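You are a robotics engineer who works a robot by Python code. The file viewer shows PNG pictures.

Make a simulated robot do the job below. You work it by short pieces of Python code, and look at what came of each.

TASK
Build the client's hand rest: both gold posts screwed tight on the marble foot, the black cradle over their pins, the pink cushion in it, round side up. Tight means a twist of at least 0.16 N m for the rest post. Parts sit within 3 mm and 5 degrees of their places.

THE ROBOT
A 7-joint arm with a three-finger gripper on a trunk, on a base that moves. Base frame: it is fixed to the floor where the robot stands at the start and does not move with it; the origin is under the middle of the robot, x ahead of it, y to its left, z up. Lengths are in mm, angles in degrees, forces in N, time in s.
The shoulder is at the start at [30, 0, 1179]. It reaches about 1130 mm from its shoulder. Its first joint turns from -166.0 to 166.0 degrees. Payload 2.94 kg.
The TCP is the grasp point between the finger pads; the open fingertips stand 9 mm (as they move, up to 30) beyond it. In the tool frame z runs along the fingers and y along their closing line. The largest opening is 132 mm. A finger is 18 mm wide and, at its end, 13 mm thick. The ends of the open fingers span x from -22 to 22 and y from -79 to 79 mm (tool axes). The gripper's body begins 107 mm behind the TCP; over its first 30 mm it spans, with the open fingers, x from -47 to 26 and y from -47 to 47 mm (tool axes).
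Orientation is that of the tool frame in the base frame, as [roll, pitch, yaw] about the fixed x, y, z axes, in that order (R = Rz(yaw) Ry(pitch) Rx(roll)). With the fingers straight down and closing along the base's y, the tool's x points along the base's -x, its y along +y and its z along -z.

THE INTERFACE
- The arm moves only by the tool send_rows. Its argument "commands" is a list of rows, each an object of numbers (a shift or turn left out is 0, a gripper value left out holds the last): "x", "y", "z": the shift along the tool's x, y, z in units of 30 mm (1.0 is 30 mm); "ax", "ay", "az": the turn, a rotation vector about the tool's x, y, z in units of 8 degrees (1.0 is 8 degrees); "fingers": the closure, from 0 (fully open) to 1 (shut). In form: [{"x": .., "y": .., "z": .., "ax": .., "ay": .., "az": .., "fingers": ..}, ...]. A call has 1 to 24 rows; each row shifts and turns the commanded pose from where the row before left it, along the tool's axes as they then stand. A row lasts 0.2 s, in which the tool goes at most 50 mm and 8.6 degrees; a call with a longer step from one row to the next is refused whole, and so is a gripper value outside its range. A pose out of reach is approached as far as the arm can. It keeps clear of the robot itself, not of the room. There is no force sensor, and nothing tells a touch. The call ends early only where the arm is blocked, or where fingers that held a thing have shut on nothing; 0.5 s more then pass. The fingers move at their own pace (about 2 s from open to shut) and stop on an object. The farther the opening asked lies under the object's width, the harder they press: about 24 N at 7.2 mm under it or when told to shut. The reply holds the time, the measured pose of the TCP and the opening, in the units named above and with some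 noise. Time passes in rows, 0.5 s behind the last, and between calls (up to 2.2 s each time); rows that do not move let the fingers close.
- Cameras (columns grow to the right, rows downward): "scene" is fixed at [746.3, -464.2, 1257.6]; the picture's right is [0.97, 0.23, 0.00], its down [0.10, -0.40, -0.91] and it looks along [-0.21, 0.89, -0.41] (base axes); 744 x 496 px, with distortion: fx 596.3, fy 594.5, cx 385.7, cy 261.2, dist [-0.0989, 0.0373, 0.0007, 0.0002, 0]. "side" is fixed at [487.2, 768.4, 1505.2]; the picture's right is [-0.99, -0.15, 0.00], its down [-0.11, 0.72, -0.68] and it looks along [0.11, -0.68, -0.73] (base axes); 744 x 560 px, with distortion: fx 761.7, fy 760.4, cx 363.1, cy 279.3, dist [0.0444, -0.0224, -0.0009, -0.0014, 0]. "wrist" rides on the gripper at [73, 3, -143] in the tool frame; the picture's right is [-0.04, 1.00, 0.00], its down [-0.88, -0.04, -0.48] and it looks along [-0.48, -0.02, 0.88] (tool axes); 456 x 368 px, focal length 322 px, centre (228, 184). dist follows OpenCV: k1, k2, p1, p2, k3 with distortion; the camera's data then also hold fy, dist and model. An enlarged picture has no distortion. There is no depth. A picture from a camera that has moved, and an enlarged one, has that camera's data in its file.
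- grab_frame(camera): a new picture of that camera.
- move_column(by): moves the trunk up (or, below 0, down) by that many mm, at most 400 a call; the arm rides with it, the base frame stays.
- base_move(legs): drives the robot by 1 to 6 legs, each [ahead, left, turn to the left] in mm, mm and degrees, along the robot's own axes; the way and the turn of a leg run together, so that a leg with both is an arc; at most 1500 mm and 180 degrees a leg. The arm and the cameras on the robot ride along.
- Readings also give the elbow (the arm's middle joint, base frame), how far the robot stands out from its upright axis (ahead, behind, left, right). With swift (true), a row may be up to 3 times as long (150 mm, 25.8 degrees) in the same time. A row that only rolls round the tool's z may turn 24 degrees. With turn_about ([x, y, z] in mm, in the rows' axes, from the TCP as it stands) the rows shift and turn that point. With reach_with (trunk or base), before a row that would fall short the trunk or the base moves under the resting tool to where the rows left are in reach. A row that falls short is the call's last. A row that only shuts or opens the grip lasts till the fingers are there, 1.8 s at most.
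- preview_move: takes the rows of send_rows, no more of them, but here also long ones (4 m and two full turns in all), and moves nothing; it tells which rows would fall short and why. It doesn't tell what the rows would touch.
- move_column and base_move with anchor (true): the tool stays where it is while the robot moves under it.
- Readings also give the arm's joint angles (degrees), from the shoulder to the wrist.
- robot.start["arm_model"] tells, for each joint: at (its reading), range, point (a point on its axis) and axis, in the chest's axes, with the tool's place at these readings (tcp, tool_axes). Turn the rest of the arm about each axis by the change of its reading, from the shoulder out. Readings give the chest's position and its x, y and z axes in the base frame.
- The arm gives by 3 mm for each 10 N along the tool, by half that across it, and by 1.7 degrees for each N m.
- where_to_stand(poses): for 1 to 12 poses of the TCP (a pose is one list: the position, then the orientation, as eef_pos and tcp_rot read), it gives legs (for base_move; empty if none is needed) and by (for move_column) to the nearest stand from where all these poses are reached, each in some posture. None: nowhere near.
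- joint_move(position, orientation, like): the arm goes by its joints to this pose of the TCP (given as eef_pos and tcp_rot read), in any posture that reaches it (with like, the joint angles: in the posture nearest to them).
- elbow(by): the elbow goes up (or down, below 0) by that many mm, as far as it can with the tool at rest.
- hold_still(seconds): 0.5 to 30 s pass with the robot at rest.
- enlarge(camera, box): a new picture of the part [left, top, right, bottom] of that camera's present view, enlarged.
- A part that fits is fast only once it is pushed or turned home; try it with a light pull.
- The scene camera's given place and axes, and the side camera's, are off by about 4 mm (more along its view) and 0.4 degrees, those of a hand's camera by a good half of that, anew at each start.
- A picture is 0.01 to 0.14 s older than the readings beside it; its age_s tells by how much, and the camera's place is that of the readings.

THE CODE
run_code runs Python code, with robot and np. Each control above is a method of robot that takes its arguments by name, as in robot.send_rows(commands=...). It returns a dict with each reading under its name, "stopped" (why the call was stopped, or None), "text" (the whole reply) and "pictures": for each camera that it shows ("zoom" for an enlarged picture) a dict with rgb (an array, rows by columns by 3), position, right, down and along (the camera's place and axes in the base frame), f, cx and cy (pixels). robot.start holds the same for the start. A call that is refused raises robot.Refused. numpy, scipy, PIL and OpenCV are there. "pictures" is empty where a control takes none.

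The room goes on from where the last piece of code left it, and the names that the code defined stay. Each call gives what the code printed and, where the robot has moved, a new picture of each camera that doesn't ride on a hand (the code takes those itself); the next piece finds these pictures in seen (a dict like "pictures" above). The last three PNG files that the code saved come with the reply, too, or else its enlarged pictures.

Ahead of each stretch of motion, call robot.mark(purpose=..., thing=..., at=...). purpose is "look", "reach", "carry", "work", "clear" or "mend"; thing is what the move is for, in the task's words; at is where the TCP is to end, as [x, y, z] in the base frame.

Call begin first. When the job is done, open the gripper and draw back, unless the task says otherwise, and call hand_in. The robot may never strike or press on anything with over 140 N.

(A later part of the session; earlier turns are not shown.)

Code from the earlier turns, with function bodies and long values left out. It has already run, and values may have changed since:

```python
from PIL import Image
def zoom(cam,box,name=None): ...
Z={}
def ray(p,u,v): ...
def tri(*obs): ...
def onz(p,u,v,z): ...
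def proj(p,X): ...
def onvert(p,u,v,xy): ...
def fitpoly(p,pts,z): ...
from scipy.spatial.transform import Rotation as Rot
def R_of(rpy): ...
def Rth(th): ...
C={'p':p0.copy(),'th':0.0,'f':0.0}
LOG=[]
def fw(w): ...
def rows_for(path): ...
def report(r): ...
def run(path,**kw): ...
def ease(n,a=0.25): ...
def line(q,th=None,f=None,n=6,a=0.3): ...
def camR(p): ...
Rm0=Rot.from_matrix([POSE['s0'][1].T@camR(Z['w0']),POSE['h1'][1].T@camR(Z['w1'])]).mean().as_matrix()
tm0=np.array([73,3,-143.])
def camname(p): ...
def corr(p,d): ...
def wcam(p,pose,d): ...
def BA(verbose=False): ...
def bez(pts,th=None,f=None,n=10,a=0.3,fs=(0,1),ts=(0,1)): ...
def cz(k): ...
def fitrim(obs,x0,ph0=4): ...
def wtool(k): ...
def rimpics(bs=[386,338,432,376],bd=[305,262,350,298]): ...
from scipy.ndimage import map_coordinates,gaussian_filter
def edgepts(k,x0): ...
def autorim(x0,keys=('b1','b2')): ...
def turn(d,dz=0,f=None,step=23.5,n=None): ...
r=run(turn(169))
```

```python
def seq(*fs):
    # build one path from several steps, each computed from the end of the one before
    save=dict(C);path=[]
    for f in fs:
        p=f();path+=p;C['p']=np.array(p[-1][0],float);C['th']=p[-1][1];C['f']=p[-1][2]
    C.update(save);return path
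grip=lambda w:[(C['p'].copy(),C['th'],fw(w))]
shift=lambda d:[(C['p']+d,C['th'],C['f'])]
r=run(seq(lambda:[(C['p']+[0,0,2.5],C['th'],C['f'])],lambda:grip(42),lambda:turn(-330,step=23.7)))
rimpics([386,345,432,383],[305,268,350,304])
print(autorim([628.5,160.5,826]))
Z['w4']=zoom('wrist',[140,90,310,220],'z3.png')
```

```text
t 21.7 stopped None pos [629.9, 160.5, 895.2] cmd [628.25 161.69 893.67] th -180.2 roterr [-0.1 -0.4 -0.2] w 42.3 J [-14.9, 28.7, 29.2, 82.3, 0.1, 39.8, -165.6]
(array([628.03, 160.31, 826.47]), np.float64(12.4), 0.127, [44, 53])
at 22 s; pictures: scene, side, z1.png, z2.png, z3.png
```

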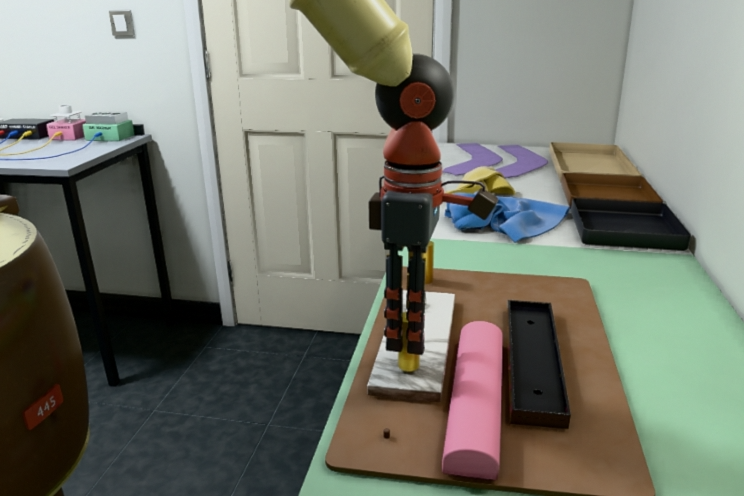

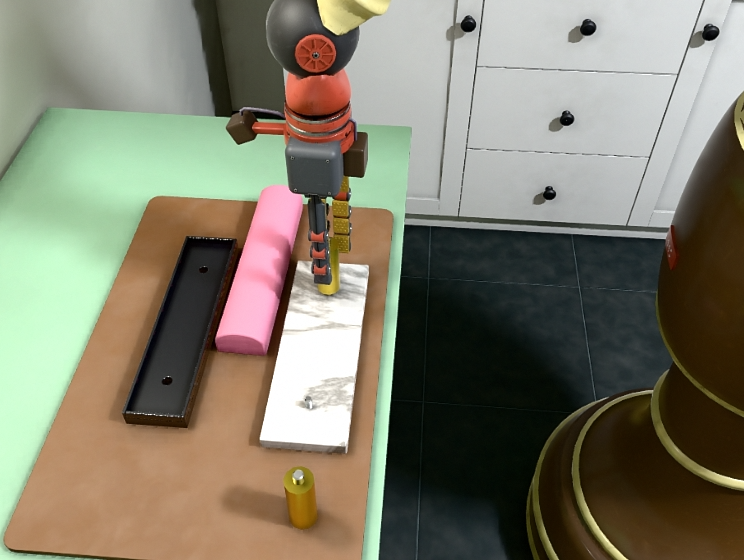

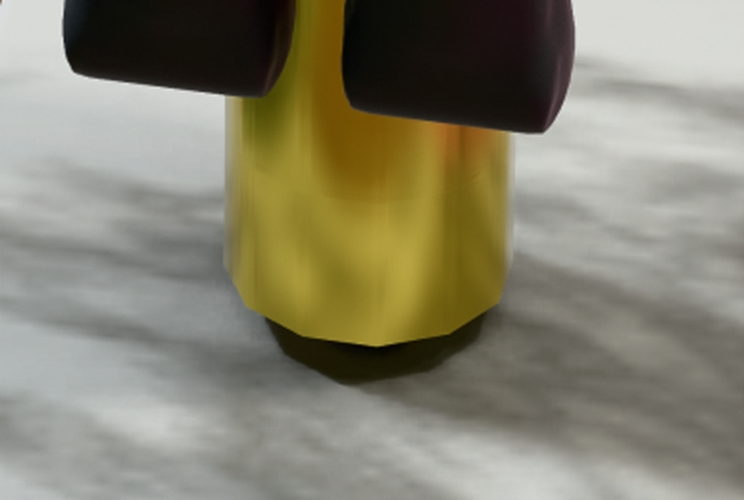

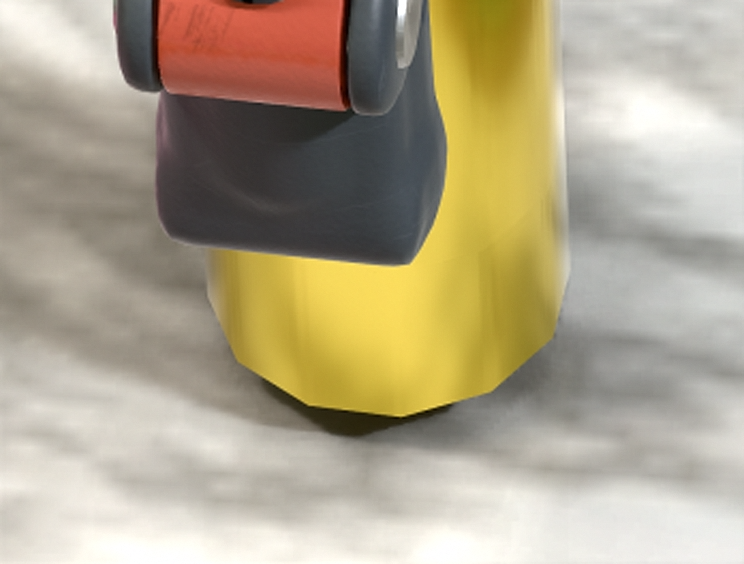

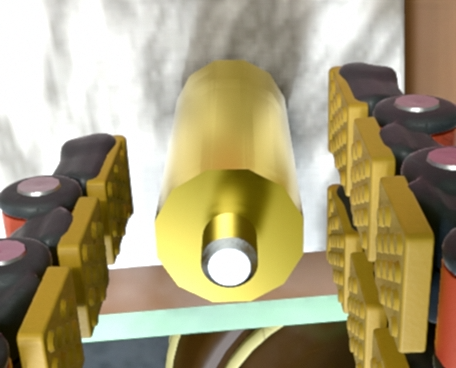

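```python
import cv2
def gray(p): return cv2.cvtColor(p['rgb'],cv2.COLOR_RGB2GRAY).astype(np.float32)
def footref(box): 
    global FB,FR
    FB=box;FR=zoom('side',box)
def footmove():
    p=zoom('side',FB);a=gray(FR);b=gray(p);m=110
    t=a[m:-m,m:-m];s=cv2.matchTemplate(b,t,cv2.TM_CCOEFF_NORMED);_,mx,_,loc=cv2.minMaxLoc(s)
    return (np.array(loc)-m)*800/p['f'],round(mx,3)
footref([250,385,360,470])
def stroke(d=330,pre=1.5,dxy=(0,0)): return run(seq(lambda:grip(18),lambda:shift([dxy[0],dxy[1],-pre]),lambda:turn(d,step=23.7)))
def back(d=330): return run(seq(lambda:grip(42),lambda:turn(-d,step=23.7)))
zb=826.5
for i in range(3):
    r=stroke(dxy=(-0.3,0) if i==0 else (0,0),pre=1.4)
    rimpics([386,345,432,383],[305,268,350,304]);a=autorim([628.2,160.3,zb-1.15]);fm=footmove();print(a,fm)
    ok=(not r['stopped']) and 0.85<zb-a[0][2]<1.45 and np.abs(fm[0]).max()<1.5
    zb=a[0][2]
    Z['w4']=zoom('wrist',[140,90,310,220],'z3.png')
    if not ok: print('halt');break
    r=back()
    if r['stopped']: break
```

```text
t 26.3 stopped None pos [629.0, 161.2, 893.2] cmd [627.95 161.69 892.27] th 149.8 roterr [0.1 0.1 0.2] w 27.3 J [-14.9, 28.8, 28.9, 82.7, 0.3, 39.2, 164.6]
(array([628.38, 159.76, 824.75]), np.float64(16.4), 0.146, [37, 53]) (array([0., 0.]), 1.0)
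halt
at 26 s; pictures: scene, side, z1.png, z2.png, z3.png
```

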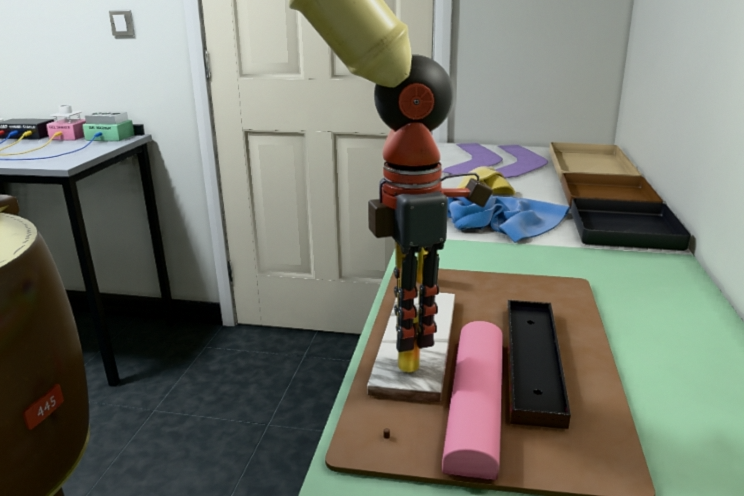

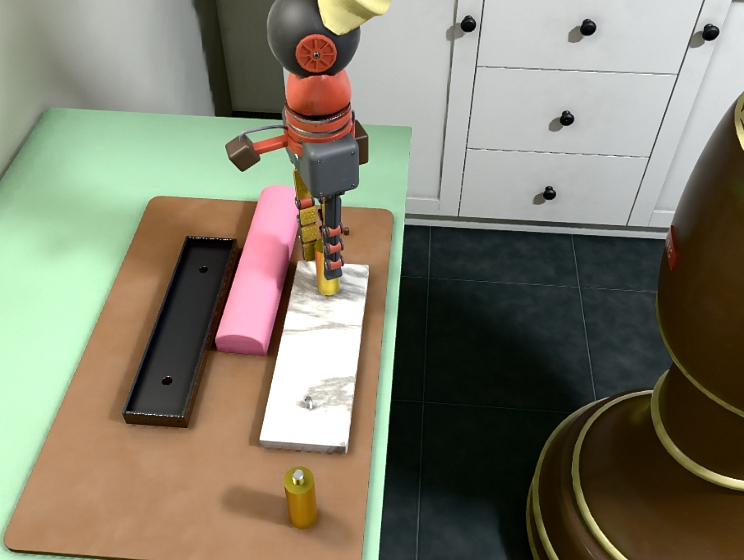

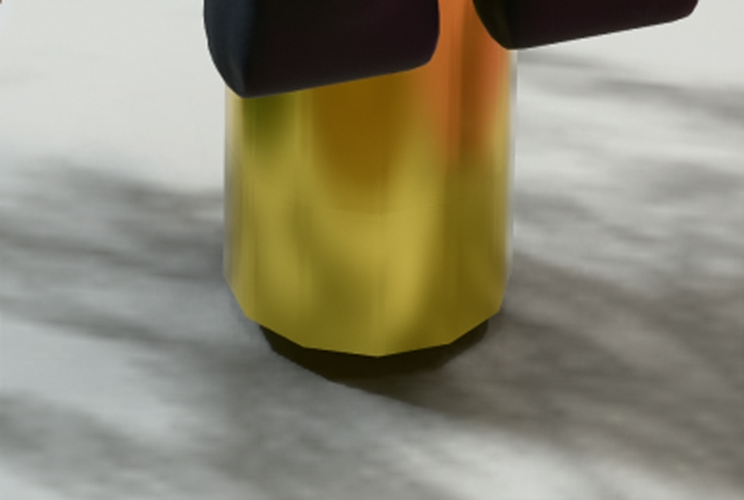

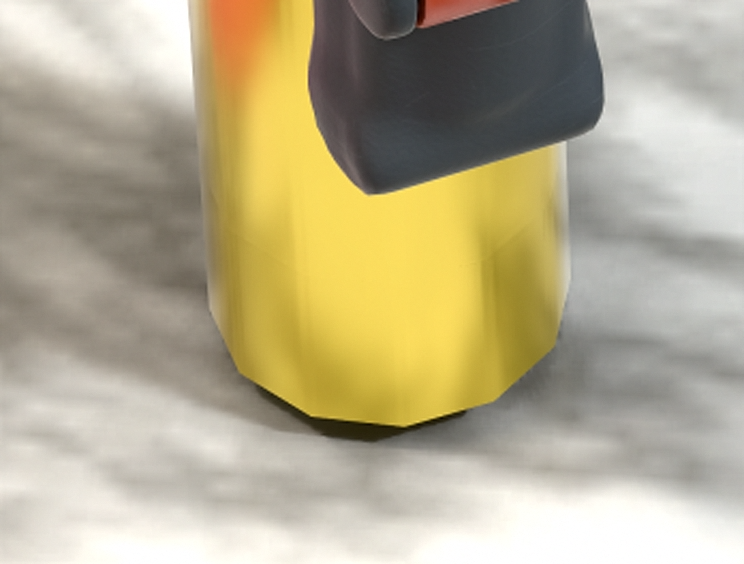

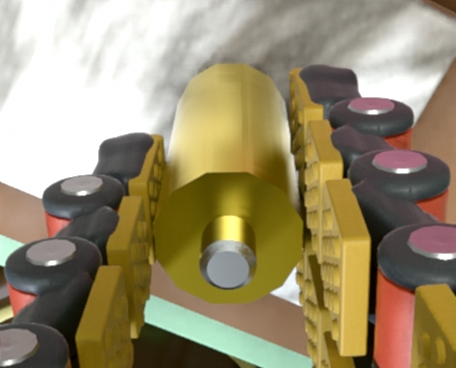

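```python
def edgepts(k,x0):
    q=cz(k);im=Z[k]['rgb'].astype(float)
    sat=gaussian_filter(im[...,:2].mean(2)-im[...,2],1.0)
    v=q['position']-x0;az=np.arctan2(v[1],v[0]);out=[]
    for a in az+np.radians(np.arange(-78,79,2)):
        rr=np.linspace(10,18,161);U=np.array([proj(q,x0+r*np.array([np.cos(a),np.sin(a),0])) for r in rr])
        s=map_coordinates(sat,[U[:,1],U[:,0]],order=1,mode='nearest');g=s[4:]-s[:-4];i=np.argmin(g)
        if g[i]<-8: out.append(U[i+2]+0.5)
    return np.array(out)
a=autorim([628.2,160.3,825.3]);print(a);zb=a[0][2]
for i in range(2):
    r=back()
    if r['stopped']: break
    Z['w4']=zoom('wrist',[140,90,310,220],'z3.png')
    r=stroke(pre=1.2)
    rimpics([386,345,432,383],[305,268,350,304]);a=autorim([628.2,160.3,zb-1.15]);fm=footmove();print(a,fm)
    ok=(not r['stopped']) and 0.7<zb-a[0][2]<1.6 and np.abs(fm[0]).max()<1.5
    zb=a[0][2]
    if not ok: print('halt');break
Z['w4']=zoom('wrist',[140,90,310,220],'z3.png')
```

```text
(array([628.08, 160.24, 825.52]), np.float64(14.7), 0.067, [79, 79])
t 30.6 stopped None pos [627.4, 159.9, 894.0] cmd [627.95 161.69 892.27] th -180.2 roterr [-0.1  0.1 -0.2] w 41.6 J [-14.9, 28.2, 29.9, 82.3, -0.1, 39.3, -165.4]
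t 35.3 stopped None pos [628.3, 160.2, 891.9] cmd [627.95 161.69 891.07] th 149.8 roterr [-0.2 -0.3  0.1] w 27.0 J [-15.1, 28.2, 30.6, 81.5, -0.3, 39.6, 165.2]
(array([628.05, 160.3 , 824.36]), np.float64(13.6), 0.067, [79, 79]) (array([0., 0.]), 0.999)
t 39.3 stopped None pos [629.3, 159.3, 891.5] cmd [627.95 161.69 891.07] th -180.2 roterr [ 0.1 -0.3 -0.1] w 41.6 J [-14.8, 28.8, 29.4, 82.3, 0.3, 39.4, -165.9]
t 44.0 stopped None pos [629.9, 161.1, 891.4] cmd [627.95 161.69 889.87] th 149.8 roterr [0.1 0.1 0.1] w 27.6 J [-14.9, 28.8, 29.2, 82.8, 0.2, 38.8, 164.5]
(array([628.02, 160.32, 823.22]), np.float64(13.1), 0.058, [79, 79]) (array([0.  , 0.16]), 0.999)
at 44 s; pictures: scene, side, z1.png, z2.png, z3.png
```

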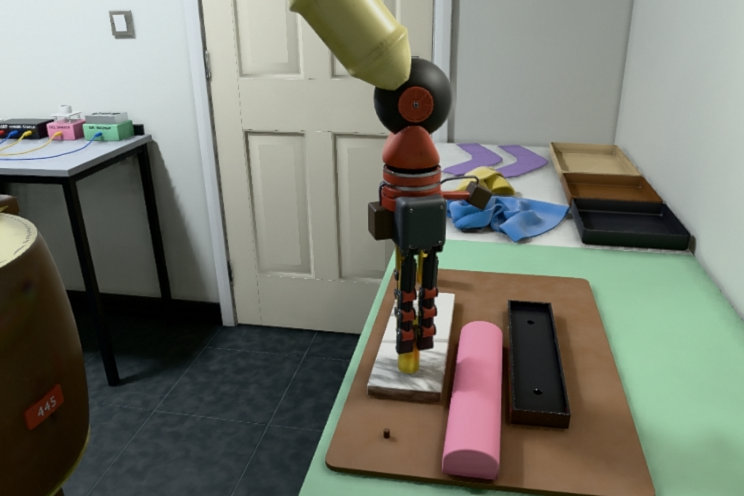

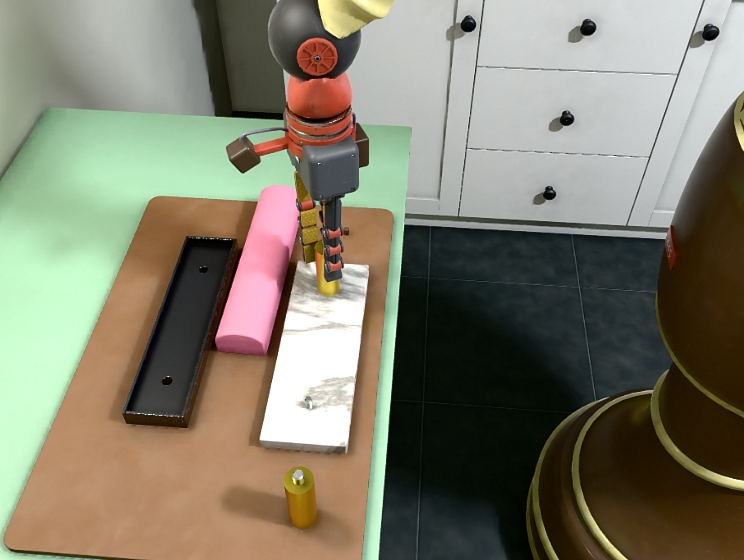

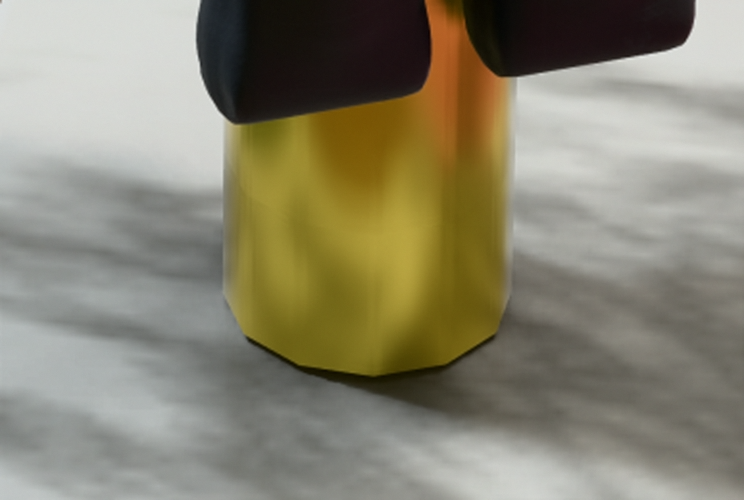

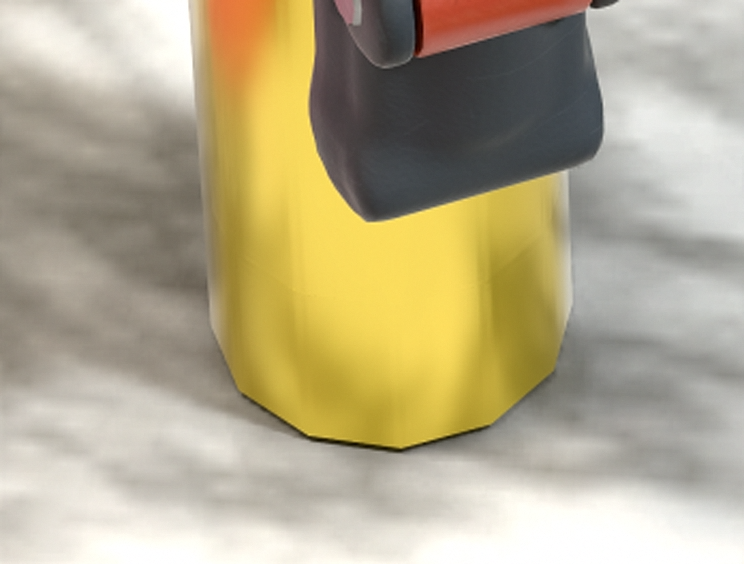

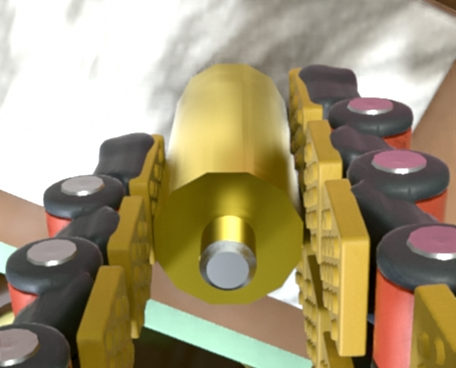

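```python
def planeh(ks,kd,c,rin=22,rout=45):
    xs,ys=np.meshgrid(np.arange(-38,38,0.25),np.arange(-30,30,0.25));m=(np.abs(xs)>rin)
    def warp(k,z,dx):
        q=cz(k);D=np.stack([c[0]+xs+dx,c[1]+ys,0*xs+z],-1)-q['position'];w=D@q['along']
        g=map_coordinates(gray(Z[k]),[q['cy']+q['f']*(D@q['down'])/w-0.5,q['cx']+q['f']*(D@q['right'])/w-0.5],order=1,mode='nearest')
        return g
    hp=lambda g:gaussian_filter(g,2)-gaussian_filter(g,10)
    out=[]
    for mm in (m&(xs<0)&(xs>-34),m&(xs>0)&(xs<34)):
        best=[]
        for z in np.arange(820.5,824,0.1):
            a=hp(warp(ks,z,0))[mm]
            for dx in np.arange(-1,1.1,0.25):
                b=hp(warp(kd,z,dx))[mm];best.append((np.corrcoef(a,b)[0,1],z,dx))
        out.append(np.round(max(best),2))
    Image.fromarray(np.r_[warp(ks,822,0),warp(kd,822,0)].astype(np.uint8)).save('z1.png')
    return out
Z['m1']=zoom('scene',[368,340,450,395]);Z['m2']=zoom('side',[288,258,370,318])
print(planeh('m1','m2',[628.1,160.3]))
```

```text
[array([  0.89, 822.6 ,   0.5 ]), array([  0.94, 822.6 ,   0.5 ])]
at 44 s; pictures: z1.png
```

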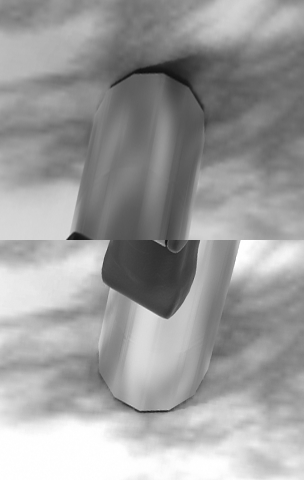

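```python
r=back(270)
r=stroke(120,pre=2.5)
def topphase(k='w4'):
    # facet phase of the post's top in the tool frame, from its near silhouette in the wrist picture
    q=wtool(k);im=Z[k]['rgb'].astype(float);G=np.stack([gaussian_filter(im[...,j],1.0) for j in range(3)],-1)
    return q,G
def status(x0,bs,bd):
    rimpics(bs,bd);a=autorim(x0);fm=footmove()
    Z['w4']=zoom('wrist',[140,90,310,220],'z3.png')
    print(a,'phase+th',round((a[1]+C['th'])%30,1),'foot',fm);return a,fm
BS,BD=[386,345,432,383],[305,268,350,304]
status([628.1,160.3,822.8],BS,BD)
```

```text
t 47.9 stopped None pos [628.8, 158.7, 891.3] cmd [627.95 161.69 889.87] th -120.2 roterr [-0.2  0.  -0.1] w 42.6 J [-15.0, 28.7, 29.9, 82.1, -0.1, 39.2, -105.3]
t 50.9 stopped None pos [629.1, 158.8, 891.5] cmd [627.95 161.69 887.37] th -0.2 roterr [ 0.4  0.1 -0.4] w 26.7 J [-15.1, 29.6, 28.3, 82.8, -0.5, 39.2, 14.8]
(array([627.99, 160.34, 822.82]), np.float64(15.2), 0.052, [79, 79]) phase+th 15.0 foot (array([0.  , 0.16]), 0.999)
at 51 s; pictures: scene, side, z1.png, z2.png, z3.png
```

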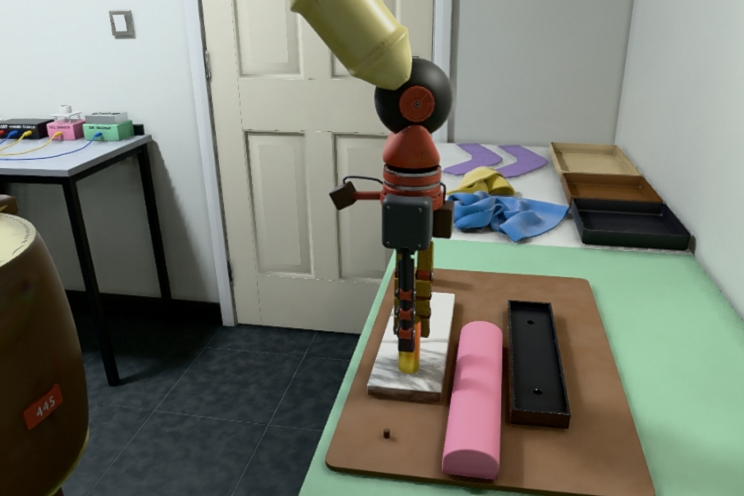

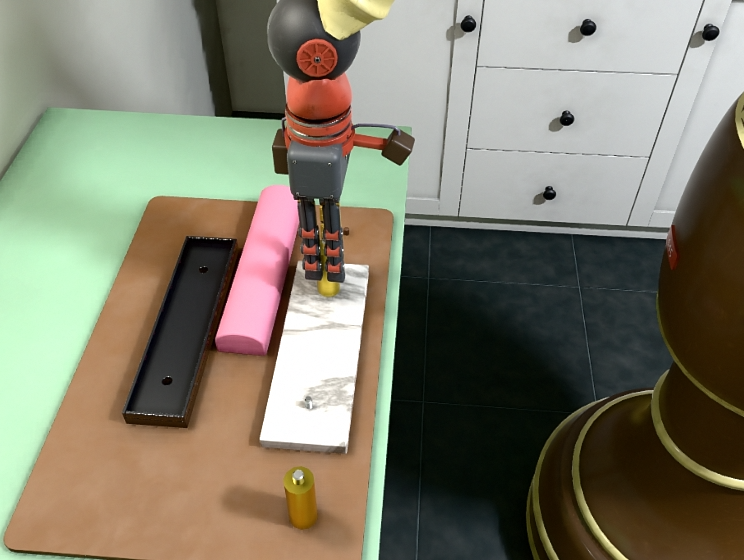

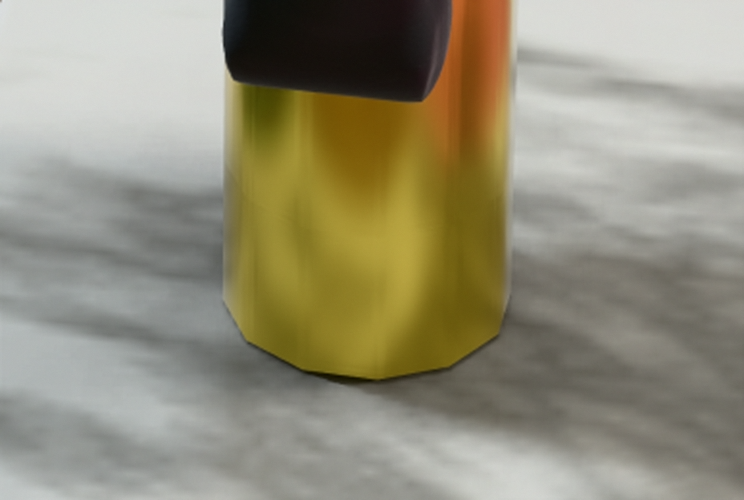

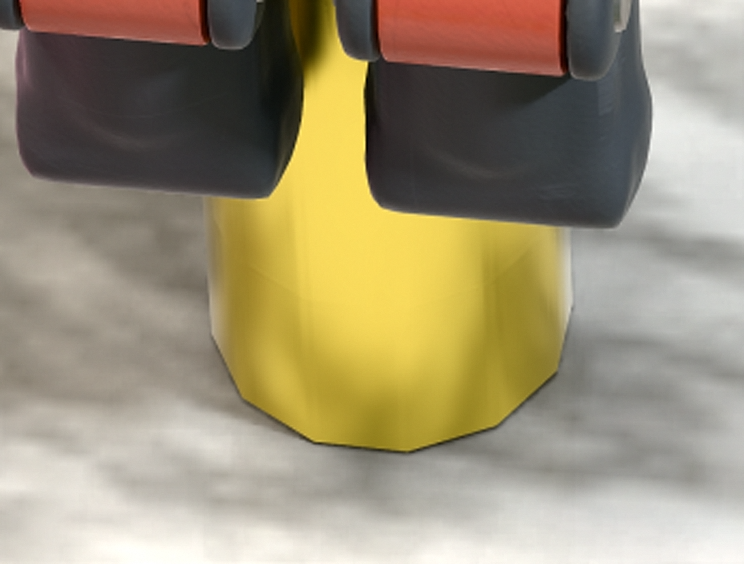

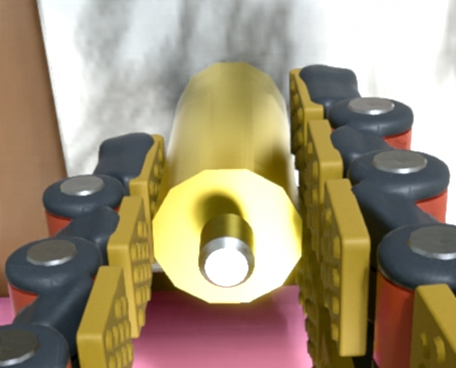

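```python
def tighten(x0,bs,bd,n=10,d=10):
    for i in range(n):
        r=run(turn(d,n=2))
        a,fm=status(x0,bs,bd)
        lag=(a[1]+C['th'])%30-14.3
        if r['stopped'] or abs(lag)>2.8 or np.abs(fm[0]).max()>0.6 or fm[1]<0.97: print('halt lag',lag);break
tighten([628.1,160.3,822.7],BS,BD)
```

```text
t 51.7 stopped None pos [628.9, 158.7, 891.3] cmd [627.95 161.69 887.37] th 9.8 roterr [ 0.3 -0.1 -0.7] w 27.1 J [-15.1, 29.4, 28.5, 83.0, -0.4, 38.9, 24.5]
(array([627.97, 160.35, 822.8 ]), np.float64(7.2), 0.067, [79, 79]) phase+th 17.0 foot (array([0.  , 0.16]), 0.999)
t 52.5 stopped None pos [629.0, 158.6, 890.9] cmd [627.95 161.69 887.37] th 19.8 roterr [ 0.1 -0.4 -0.4] w 27.1 J [-15.1, 29.2, 28.6, 83.1, -0.4, 38.5, 34.7]
(array([627.92, 160.34, 822.78]), np.float64(3.8), 0.079, [79, 79]) phase+th 23.6 foot (array([0.  , 0.16]), 1.0)
halt lag 9.300000000000011
at 52 s; pictures: scene, side, z1.png, z2.png, z3.png
```

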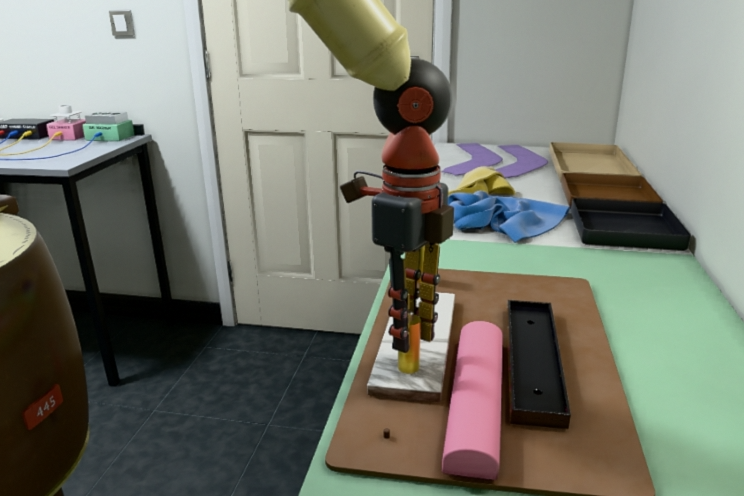

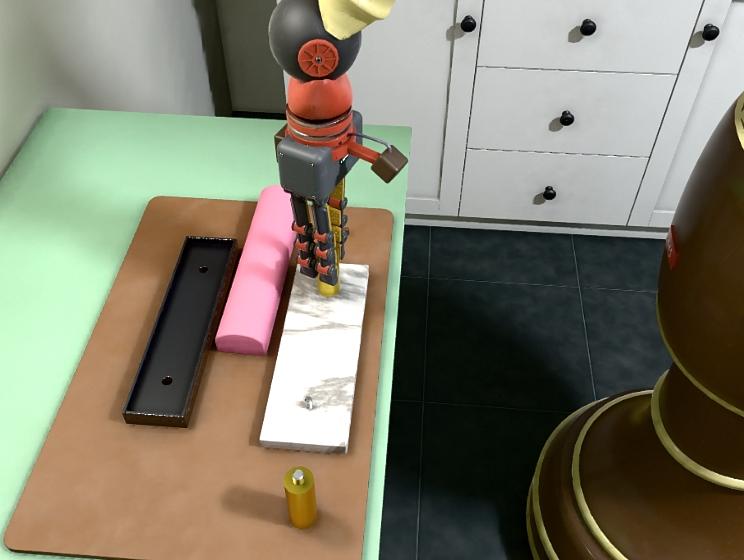

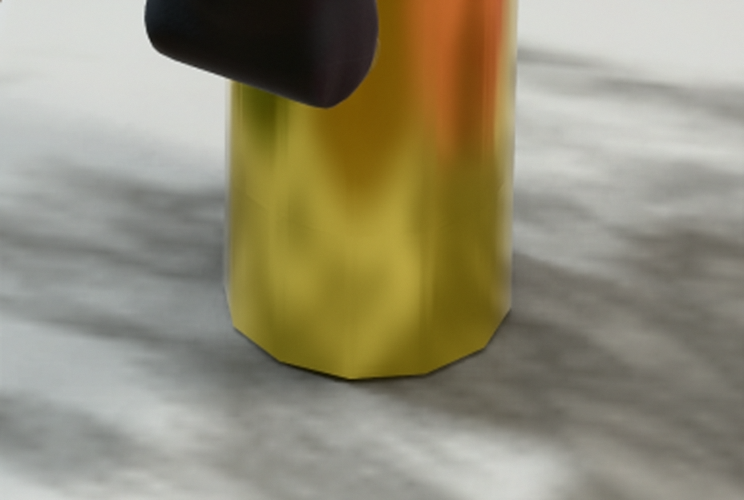

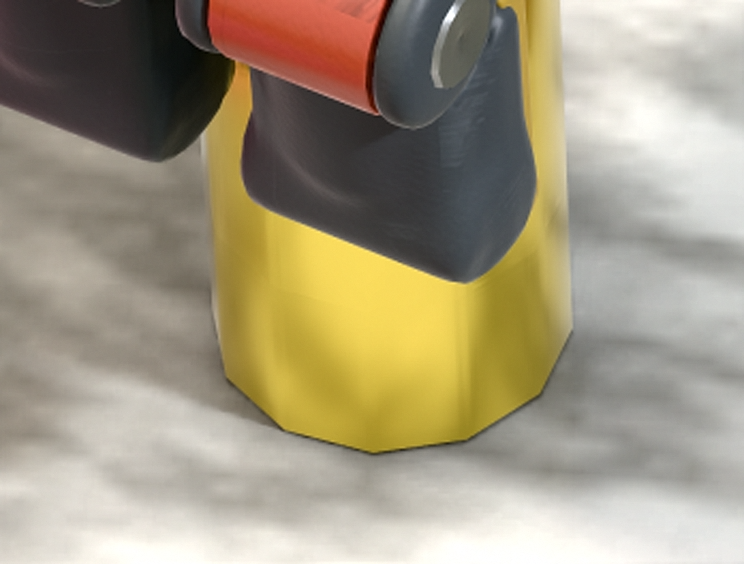

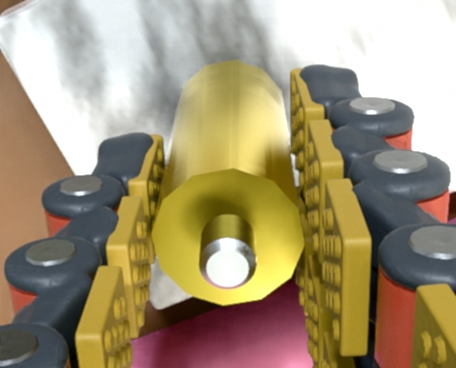

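```python
for d in (13,13):
    r=run(turn(d,n=2,f=1.0))
    status([628.1,160.3,822.7],BS,BD)
    print('cam yaw err',Rot.from_matrix(Rth(C['th']).T@camR(Z['w4'])@Rm0.T).as_rotvec(degrees=True))
for c,l in LOG: print(round(c['th'],1),round(132*(1-c['f'])),round(l['joint angles'][6]+l['joint angles'][0]+0.77*l['joint angles'][4]-c['th'],2),round((180-l['tcp_rot'][2]-c['th']+180)%360-180,2))
```

```text
t 53.2 stopped None pos [627.3, 160.4, 890.0] cmd [627.95 161.69 887.37] th 32.8 roterr [ 0.1 -0.1 -0.6] w 27.0 J [-15.0, 29.4, 28.7, 83.0, -0.3, 38.7, 47.4]
(array([627.95, 160.38, 822.78]), np.float64(3.9), 0.067, [79, 79]) phase+th 6.7 foot (array([0.  , 0.16]), 1.0)
cam yaw err [ 0.2  -0.2  -0.66]
t 54.2 stopped None pos [627.5, 160.2, 889.6] cmd [627.95 161.69 887.37] th 45.8 roterr [-0.1 -0.1 -0.1] w 27.3 J [-14.9, 29.4, 28.7, 82.9, 0.0, 38.7, 60.5]
(array([627.95, 160.39, 822.78]), np.float64(3.5), 0.076, [79, 79]) phase+th 19.3 foot (array([0.  , 0.16]), 1.0)
cam yaw err [ 0.05 -0.04 -0.22]
-169.2 56 0.18 0.1
-169.2 18 0.05 0.0
-169.2 18 0.05 0.0
-169.2 18 0.05 0.0
-169.2 18 0.05 0.0
-169.2 18 0.1 0.0
-19.2 18 -0.1 -0.1
149.8 18 -0.22 -0.2
-180.2 42 -0.22 -0.2
149.8 18 0.13 0.2
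-180.2 42 -0.18 -0.2
149.8 18 0.07 0.1
-180.2 42 -0.27 -0.1
149.8 18 -0.05 0.1
-120.2 42 -0.18 -0.1
-0.2 18 -0.49 -0.4
9.8 18 -0.71 -0.7
19.8 18 -0.51 -0.4
32.8 0 -0.63 -0.6
45.8 0 -0.2 -0.1
at 54 s; pictures: scene, side, z1.png, z2.png, z3.png
```

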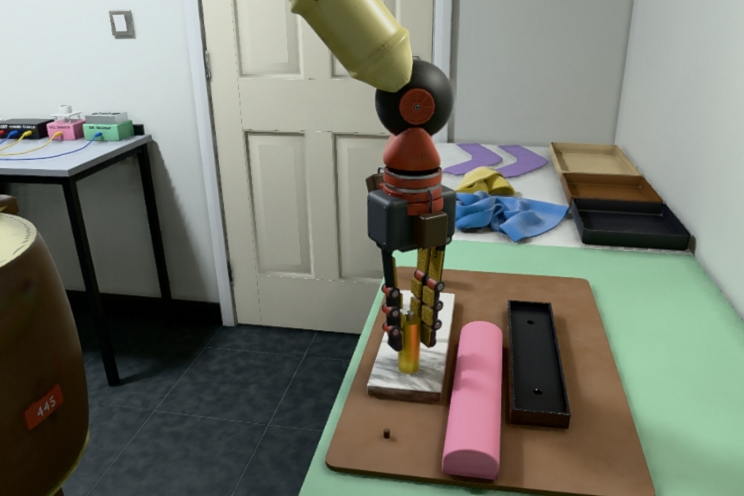

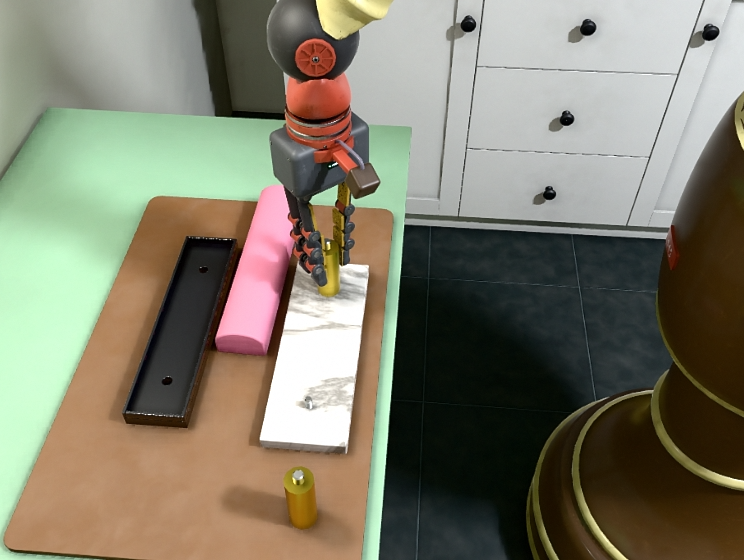

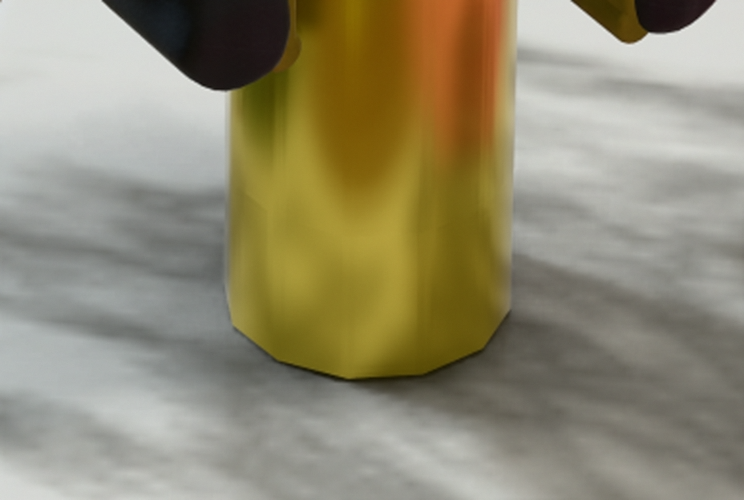

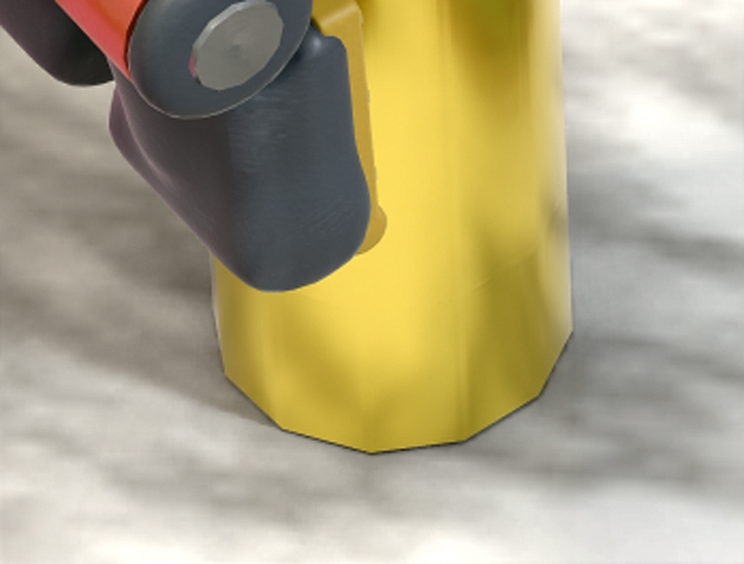

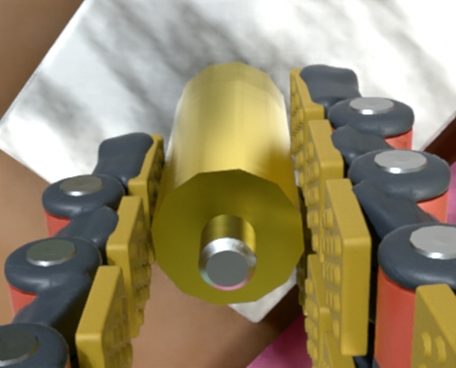

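```python
def poly(pts,th=None,f=None,n=10,a=0.25,fs=(0,1),ts=(0,1),rad=25):
    # polyline with rounded corners
    pts=[C['p'].copy()]+[np.array(p,float) for p in pts];B=[pts[0]]
    for i in range(1,len(pts)-1):
        u=pts[i-1]-pts[i];v=pts[i+1]-pts[i];lu=np.linalg.norm(u);lv=np.linalg.norm(v)
        rr=rad[i-1] if hasattr(rad,'__len__') else rad
        A=pts[i]+u/lu*min(rr,lu*(1 if i==1 else .5));D=pts[i]+v/lv*min(rr,lv*(1 if i==len(pts)-2 else .5))
        for t in np.linspace(0,1,30): B.append((1-t)**2*A+2*t*(1-t)*pts[i]+t*t*D)
    B=np.array(B+[pts[-1]]);L=np.r_[0,np.cumsum(np.linalg.norm(np.diff(B,axis=0),axis=1)+1e-9)];L/=L[-1]
    th=C['th'] if th is None else th;f=C['f'] if f is None else f
    cl=lambda s,w:float(np.clip((s-w[0])/(w[1]-w[0]),0,1))
    return [(np.array([np.interp(s,L,B[:,j]) for j in range(3)]),C['th']+(th-C['th'])*cl((i+1)/n,ts),C['f']+(f-C['f'])*cl((i+1)/n,fs)) for i,s in enumerate(ease(n,a))]
robot.mark(purpose='clear',thing='gold post (right one)',at=[628,161,955])
r=run([(C['p'].copy(),C['th'],fw(48))])
hB=np.array([599.6,445.0,926])
path=poly([[627.95,161.69,965],[599.6,445,955],hB],th=-49,f=fw(56),n=14,rad=28)
for p,rw in zip(path,rows_for(path)): print(p[0],round(p[1],1),round(30*np.linalg.norm([rw['x'],rw['y'],rw['z']])))
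robot.mark(purpose='reach',thing='gold post (left one)',at=[599.6,444,876])
r=run(path)
Z['w5']=zoom('wrist',[140,80,310,210],'z3.png')
print(Z['w5']['position']-Rth(C['th'])@tm0)
rimpics(BS,BD);print(autorim([628.1,160.3,822.7]),footmove())
```

```text
t 54.9 stopped None pos [629.9, 159.5, 887.8] cmd [627.95 161.69 887.37] th 45.8 roterr [-0.  -0.1 -0.1] w 48.4 J [-14.9, 29.4, 28.7, 82.9, -0.1, 38.7, 60.6]
[627.95 161.69 892.37] 39.0 5
[627.95 161.69 907.39] 32.3 15
[627.95 161.69 932.42] 25.5 25
[626.59 175.29 961.97] 18.7 33
[623.13 209.9  963.3 ] 11.9 35
[619.64 244.74 962.07] 5.2 35
[616.15 279.59 960.84] -1.6 35
[612.67 314.43 959.61] -8.4 35
[609.18 349.28 958.38] -15.1 35
[605.69 384.12 957.15] -21.9 35
[602.21 418.96 955.89] -28.7 35
[600.05 440.46 945.19] -35.5 24
[599.62 444.84 931.  ] -42.2 15
[599.6 445.  926. ] -49.0 5
t 58.1 stopped None pos [600.2, 443.5, 925.2] cmd [599.6 445.  926. ] th -49.0 roterr [-0.3  0.2 -0.3] w 54.3 J [-37.7, 40.9, 20.6, 66.0, 0.3, 52.3, -11.8]
[601.76 444.43 927.7 ]
(array([627.79, 160.27, 822.83]), np.float64(3.7), 0.038, [79, 46]) (array([15.96,  4.58]), 0.119)
at 58 s; pictures: scene, side, z3.png, z1.png, z2.png
```

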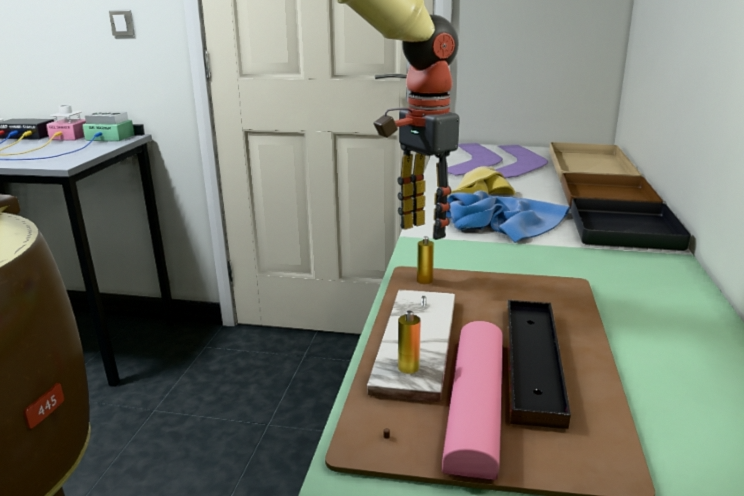

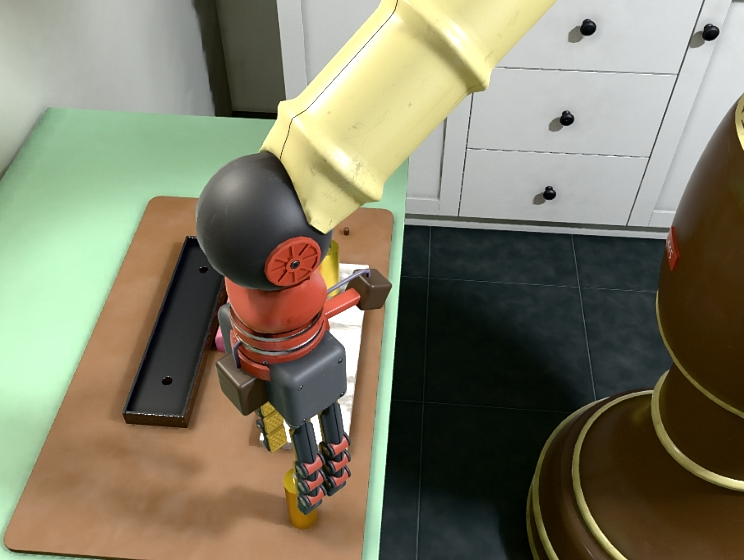

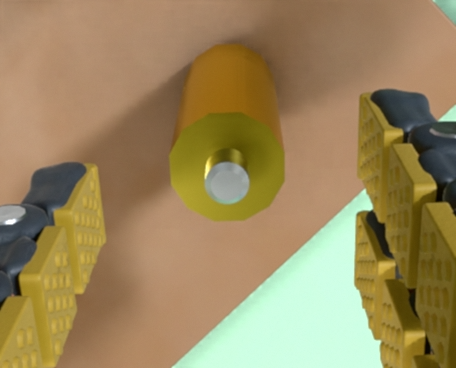

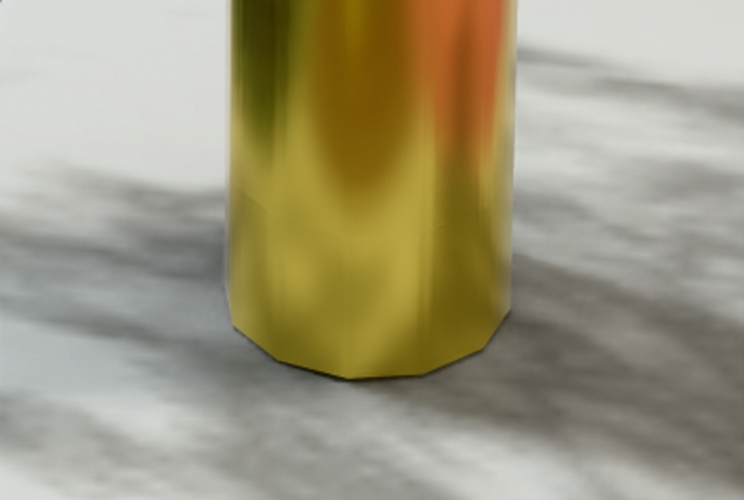

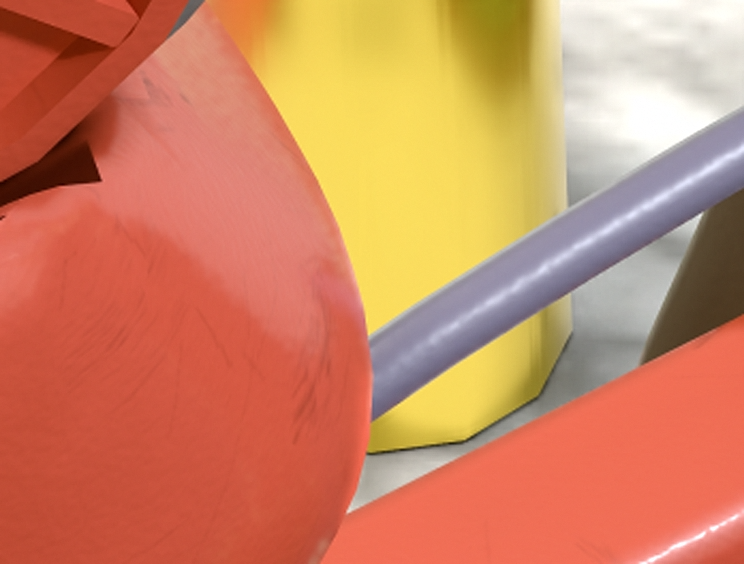

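```python
q=wtool('w5')
for zz in (49,50,51): 
    a=onz(q,227.5,166.5,zz);b=onz(q,227,186,zz-11.2);print(a,b,Rth(C['th'])@a)
print(fitpoly(q,[(212,113),(242,113),(268,126),(284,150),(285,180),(270,206),(243,220),(212,220),(185,205),(170,180),(170,151),(186,126)],50))
```

```text
[ 0.04 -0.52 49.  ] [-0.4  -0.56 37.8 ] [  0.36  -0.37 -49.  ]
[-0.33 -0.54 50.  ] [-0.8  -0.59 38.8 ] [  0.63  -0.11 -50.  ]
[-0.7  -0.57 51.  ] [-1.2  -0.61 39.8 ] [  0.89   0.16 -51.  ]
(array([-0.78, -0.58]), np.float64(13.987810251852725), array([17.8 , 16.56, 14.67, 13.46, 14.46, 15.56, 16.65, 18.3 , 19.97,
       20.18, 20.03, 19.68]))
at 58 s; pictures: none, as the robot has not moved
```

```python
r=run(seq(lambda:line([600.1,444.8,875.3],f=fw(46),n=5,a=0.35),lambda:grip(18)))
Z['w6']=zoom('wrist',[140,90,310,220],'z3.png')
```

```text
t 60.6 stopped None pos [602.0, 443.7, 876.1] cmd [600.1 444.8 875.3] th -49.0 roterr [-0.1  0.2 -0.1] w 27.3 J [-37.7, 44.4, 22.0, 64.7, 0.1, 48.7, -11.6]
at 61 s; pictures: scene, side, z3.png
```

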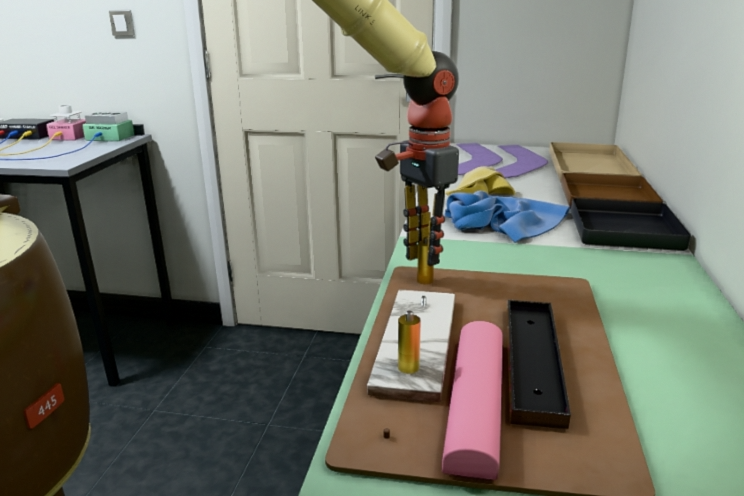

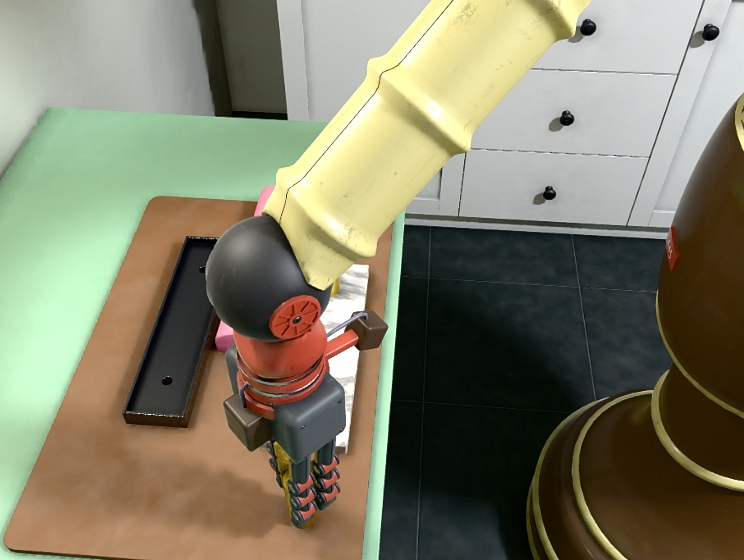

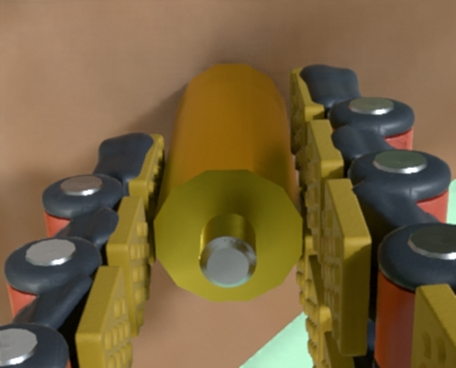

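```python
Z['sB2']=zoom('scene',[370,228,494,320])
t=gray(Z['sB'])[355:435,295:360];s=cv2.matchTemplate(gray(Z['sB2']),t,cv2.TM_CCOEFF_NORMED);print(cv2.minMaxLoc(s),(295,355))
sB=tri((cz('sB'),326,372),(cz('dB'),364,49.5))[0];tB=tri((cz('sB'),337,82),(cz('dB'),331.5,346.5))[0];print(sB,tB)
a0=C['p'].copy();d=sB-tB;d[2]=0
b0=a0+d+[-0.2,0,35]
path=poly([a0+[0,0,46],b0+[0,0,12],b0],th=-94,n=11,rad=[28,12],ts=(0.28,1),a=0.3)
for p in path: print(p[0]-a0,round(p[1],1))
robot.mark(purpose='carry',thing='gold post (left one)',at=[617,330,896])
r=run(path)
BS,BD=[404,278,444,312],[282,372,336,416]
rimpics(BS,BD);print(autorim([617.2,330,842]))
Z['w6']=zoom('wrist',[140,90,310,220],'z3.png')
```

```text
(-0.5043919682502747, 0.9758008718490601, (300, 148), (295, 355)) (295, 355)
[617.27 329.92 836.68] [599.57 443.81 876.69]
[0.  0.  3.1] -49.0
[ 0.    0.   12.41] -49.0
[ 0.16 -1.06 27.84] -49.0
[  2.01 -13.08  43.38] -54.2
[  5.06 -32.93  46.29] -59.9
[  8.17 -53.17  46.47] -65.6
[ 11.28 -73.41  46.64] -71.3
[ 14.39 -93.64  46.82] -77.0
[  16.71 -108.78   45.54] -82.6
[  17.46 -113.67   38.09] -88.3
[  17.5  -113.89   35.  ] -94.0
t 63.3 stopped None pos [617.8, 329.3, 912.6] cmd [617.6  330.91 910.3 ] th -94.0 roterr [ 0.  -0.1  0.1] w 27.3 J [-29.2, 34.3, 25.2, 74.3, 0.2, 45.8, -64.8]
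(array([616.48, 330.47, 842.55]), np.float64(16.9), 0.059, [79, 79])
at 63 s; pictures: scene, side, z1.png, z2.png, z3.png
```

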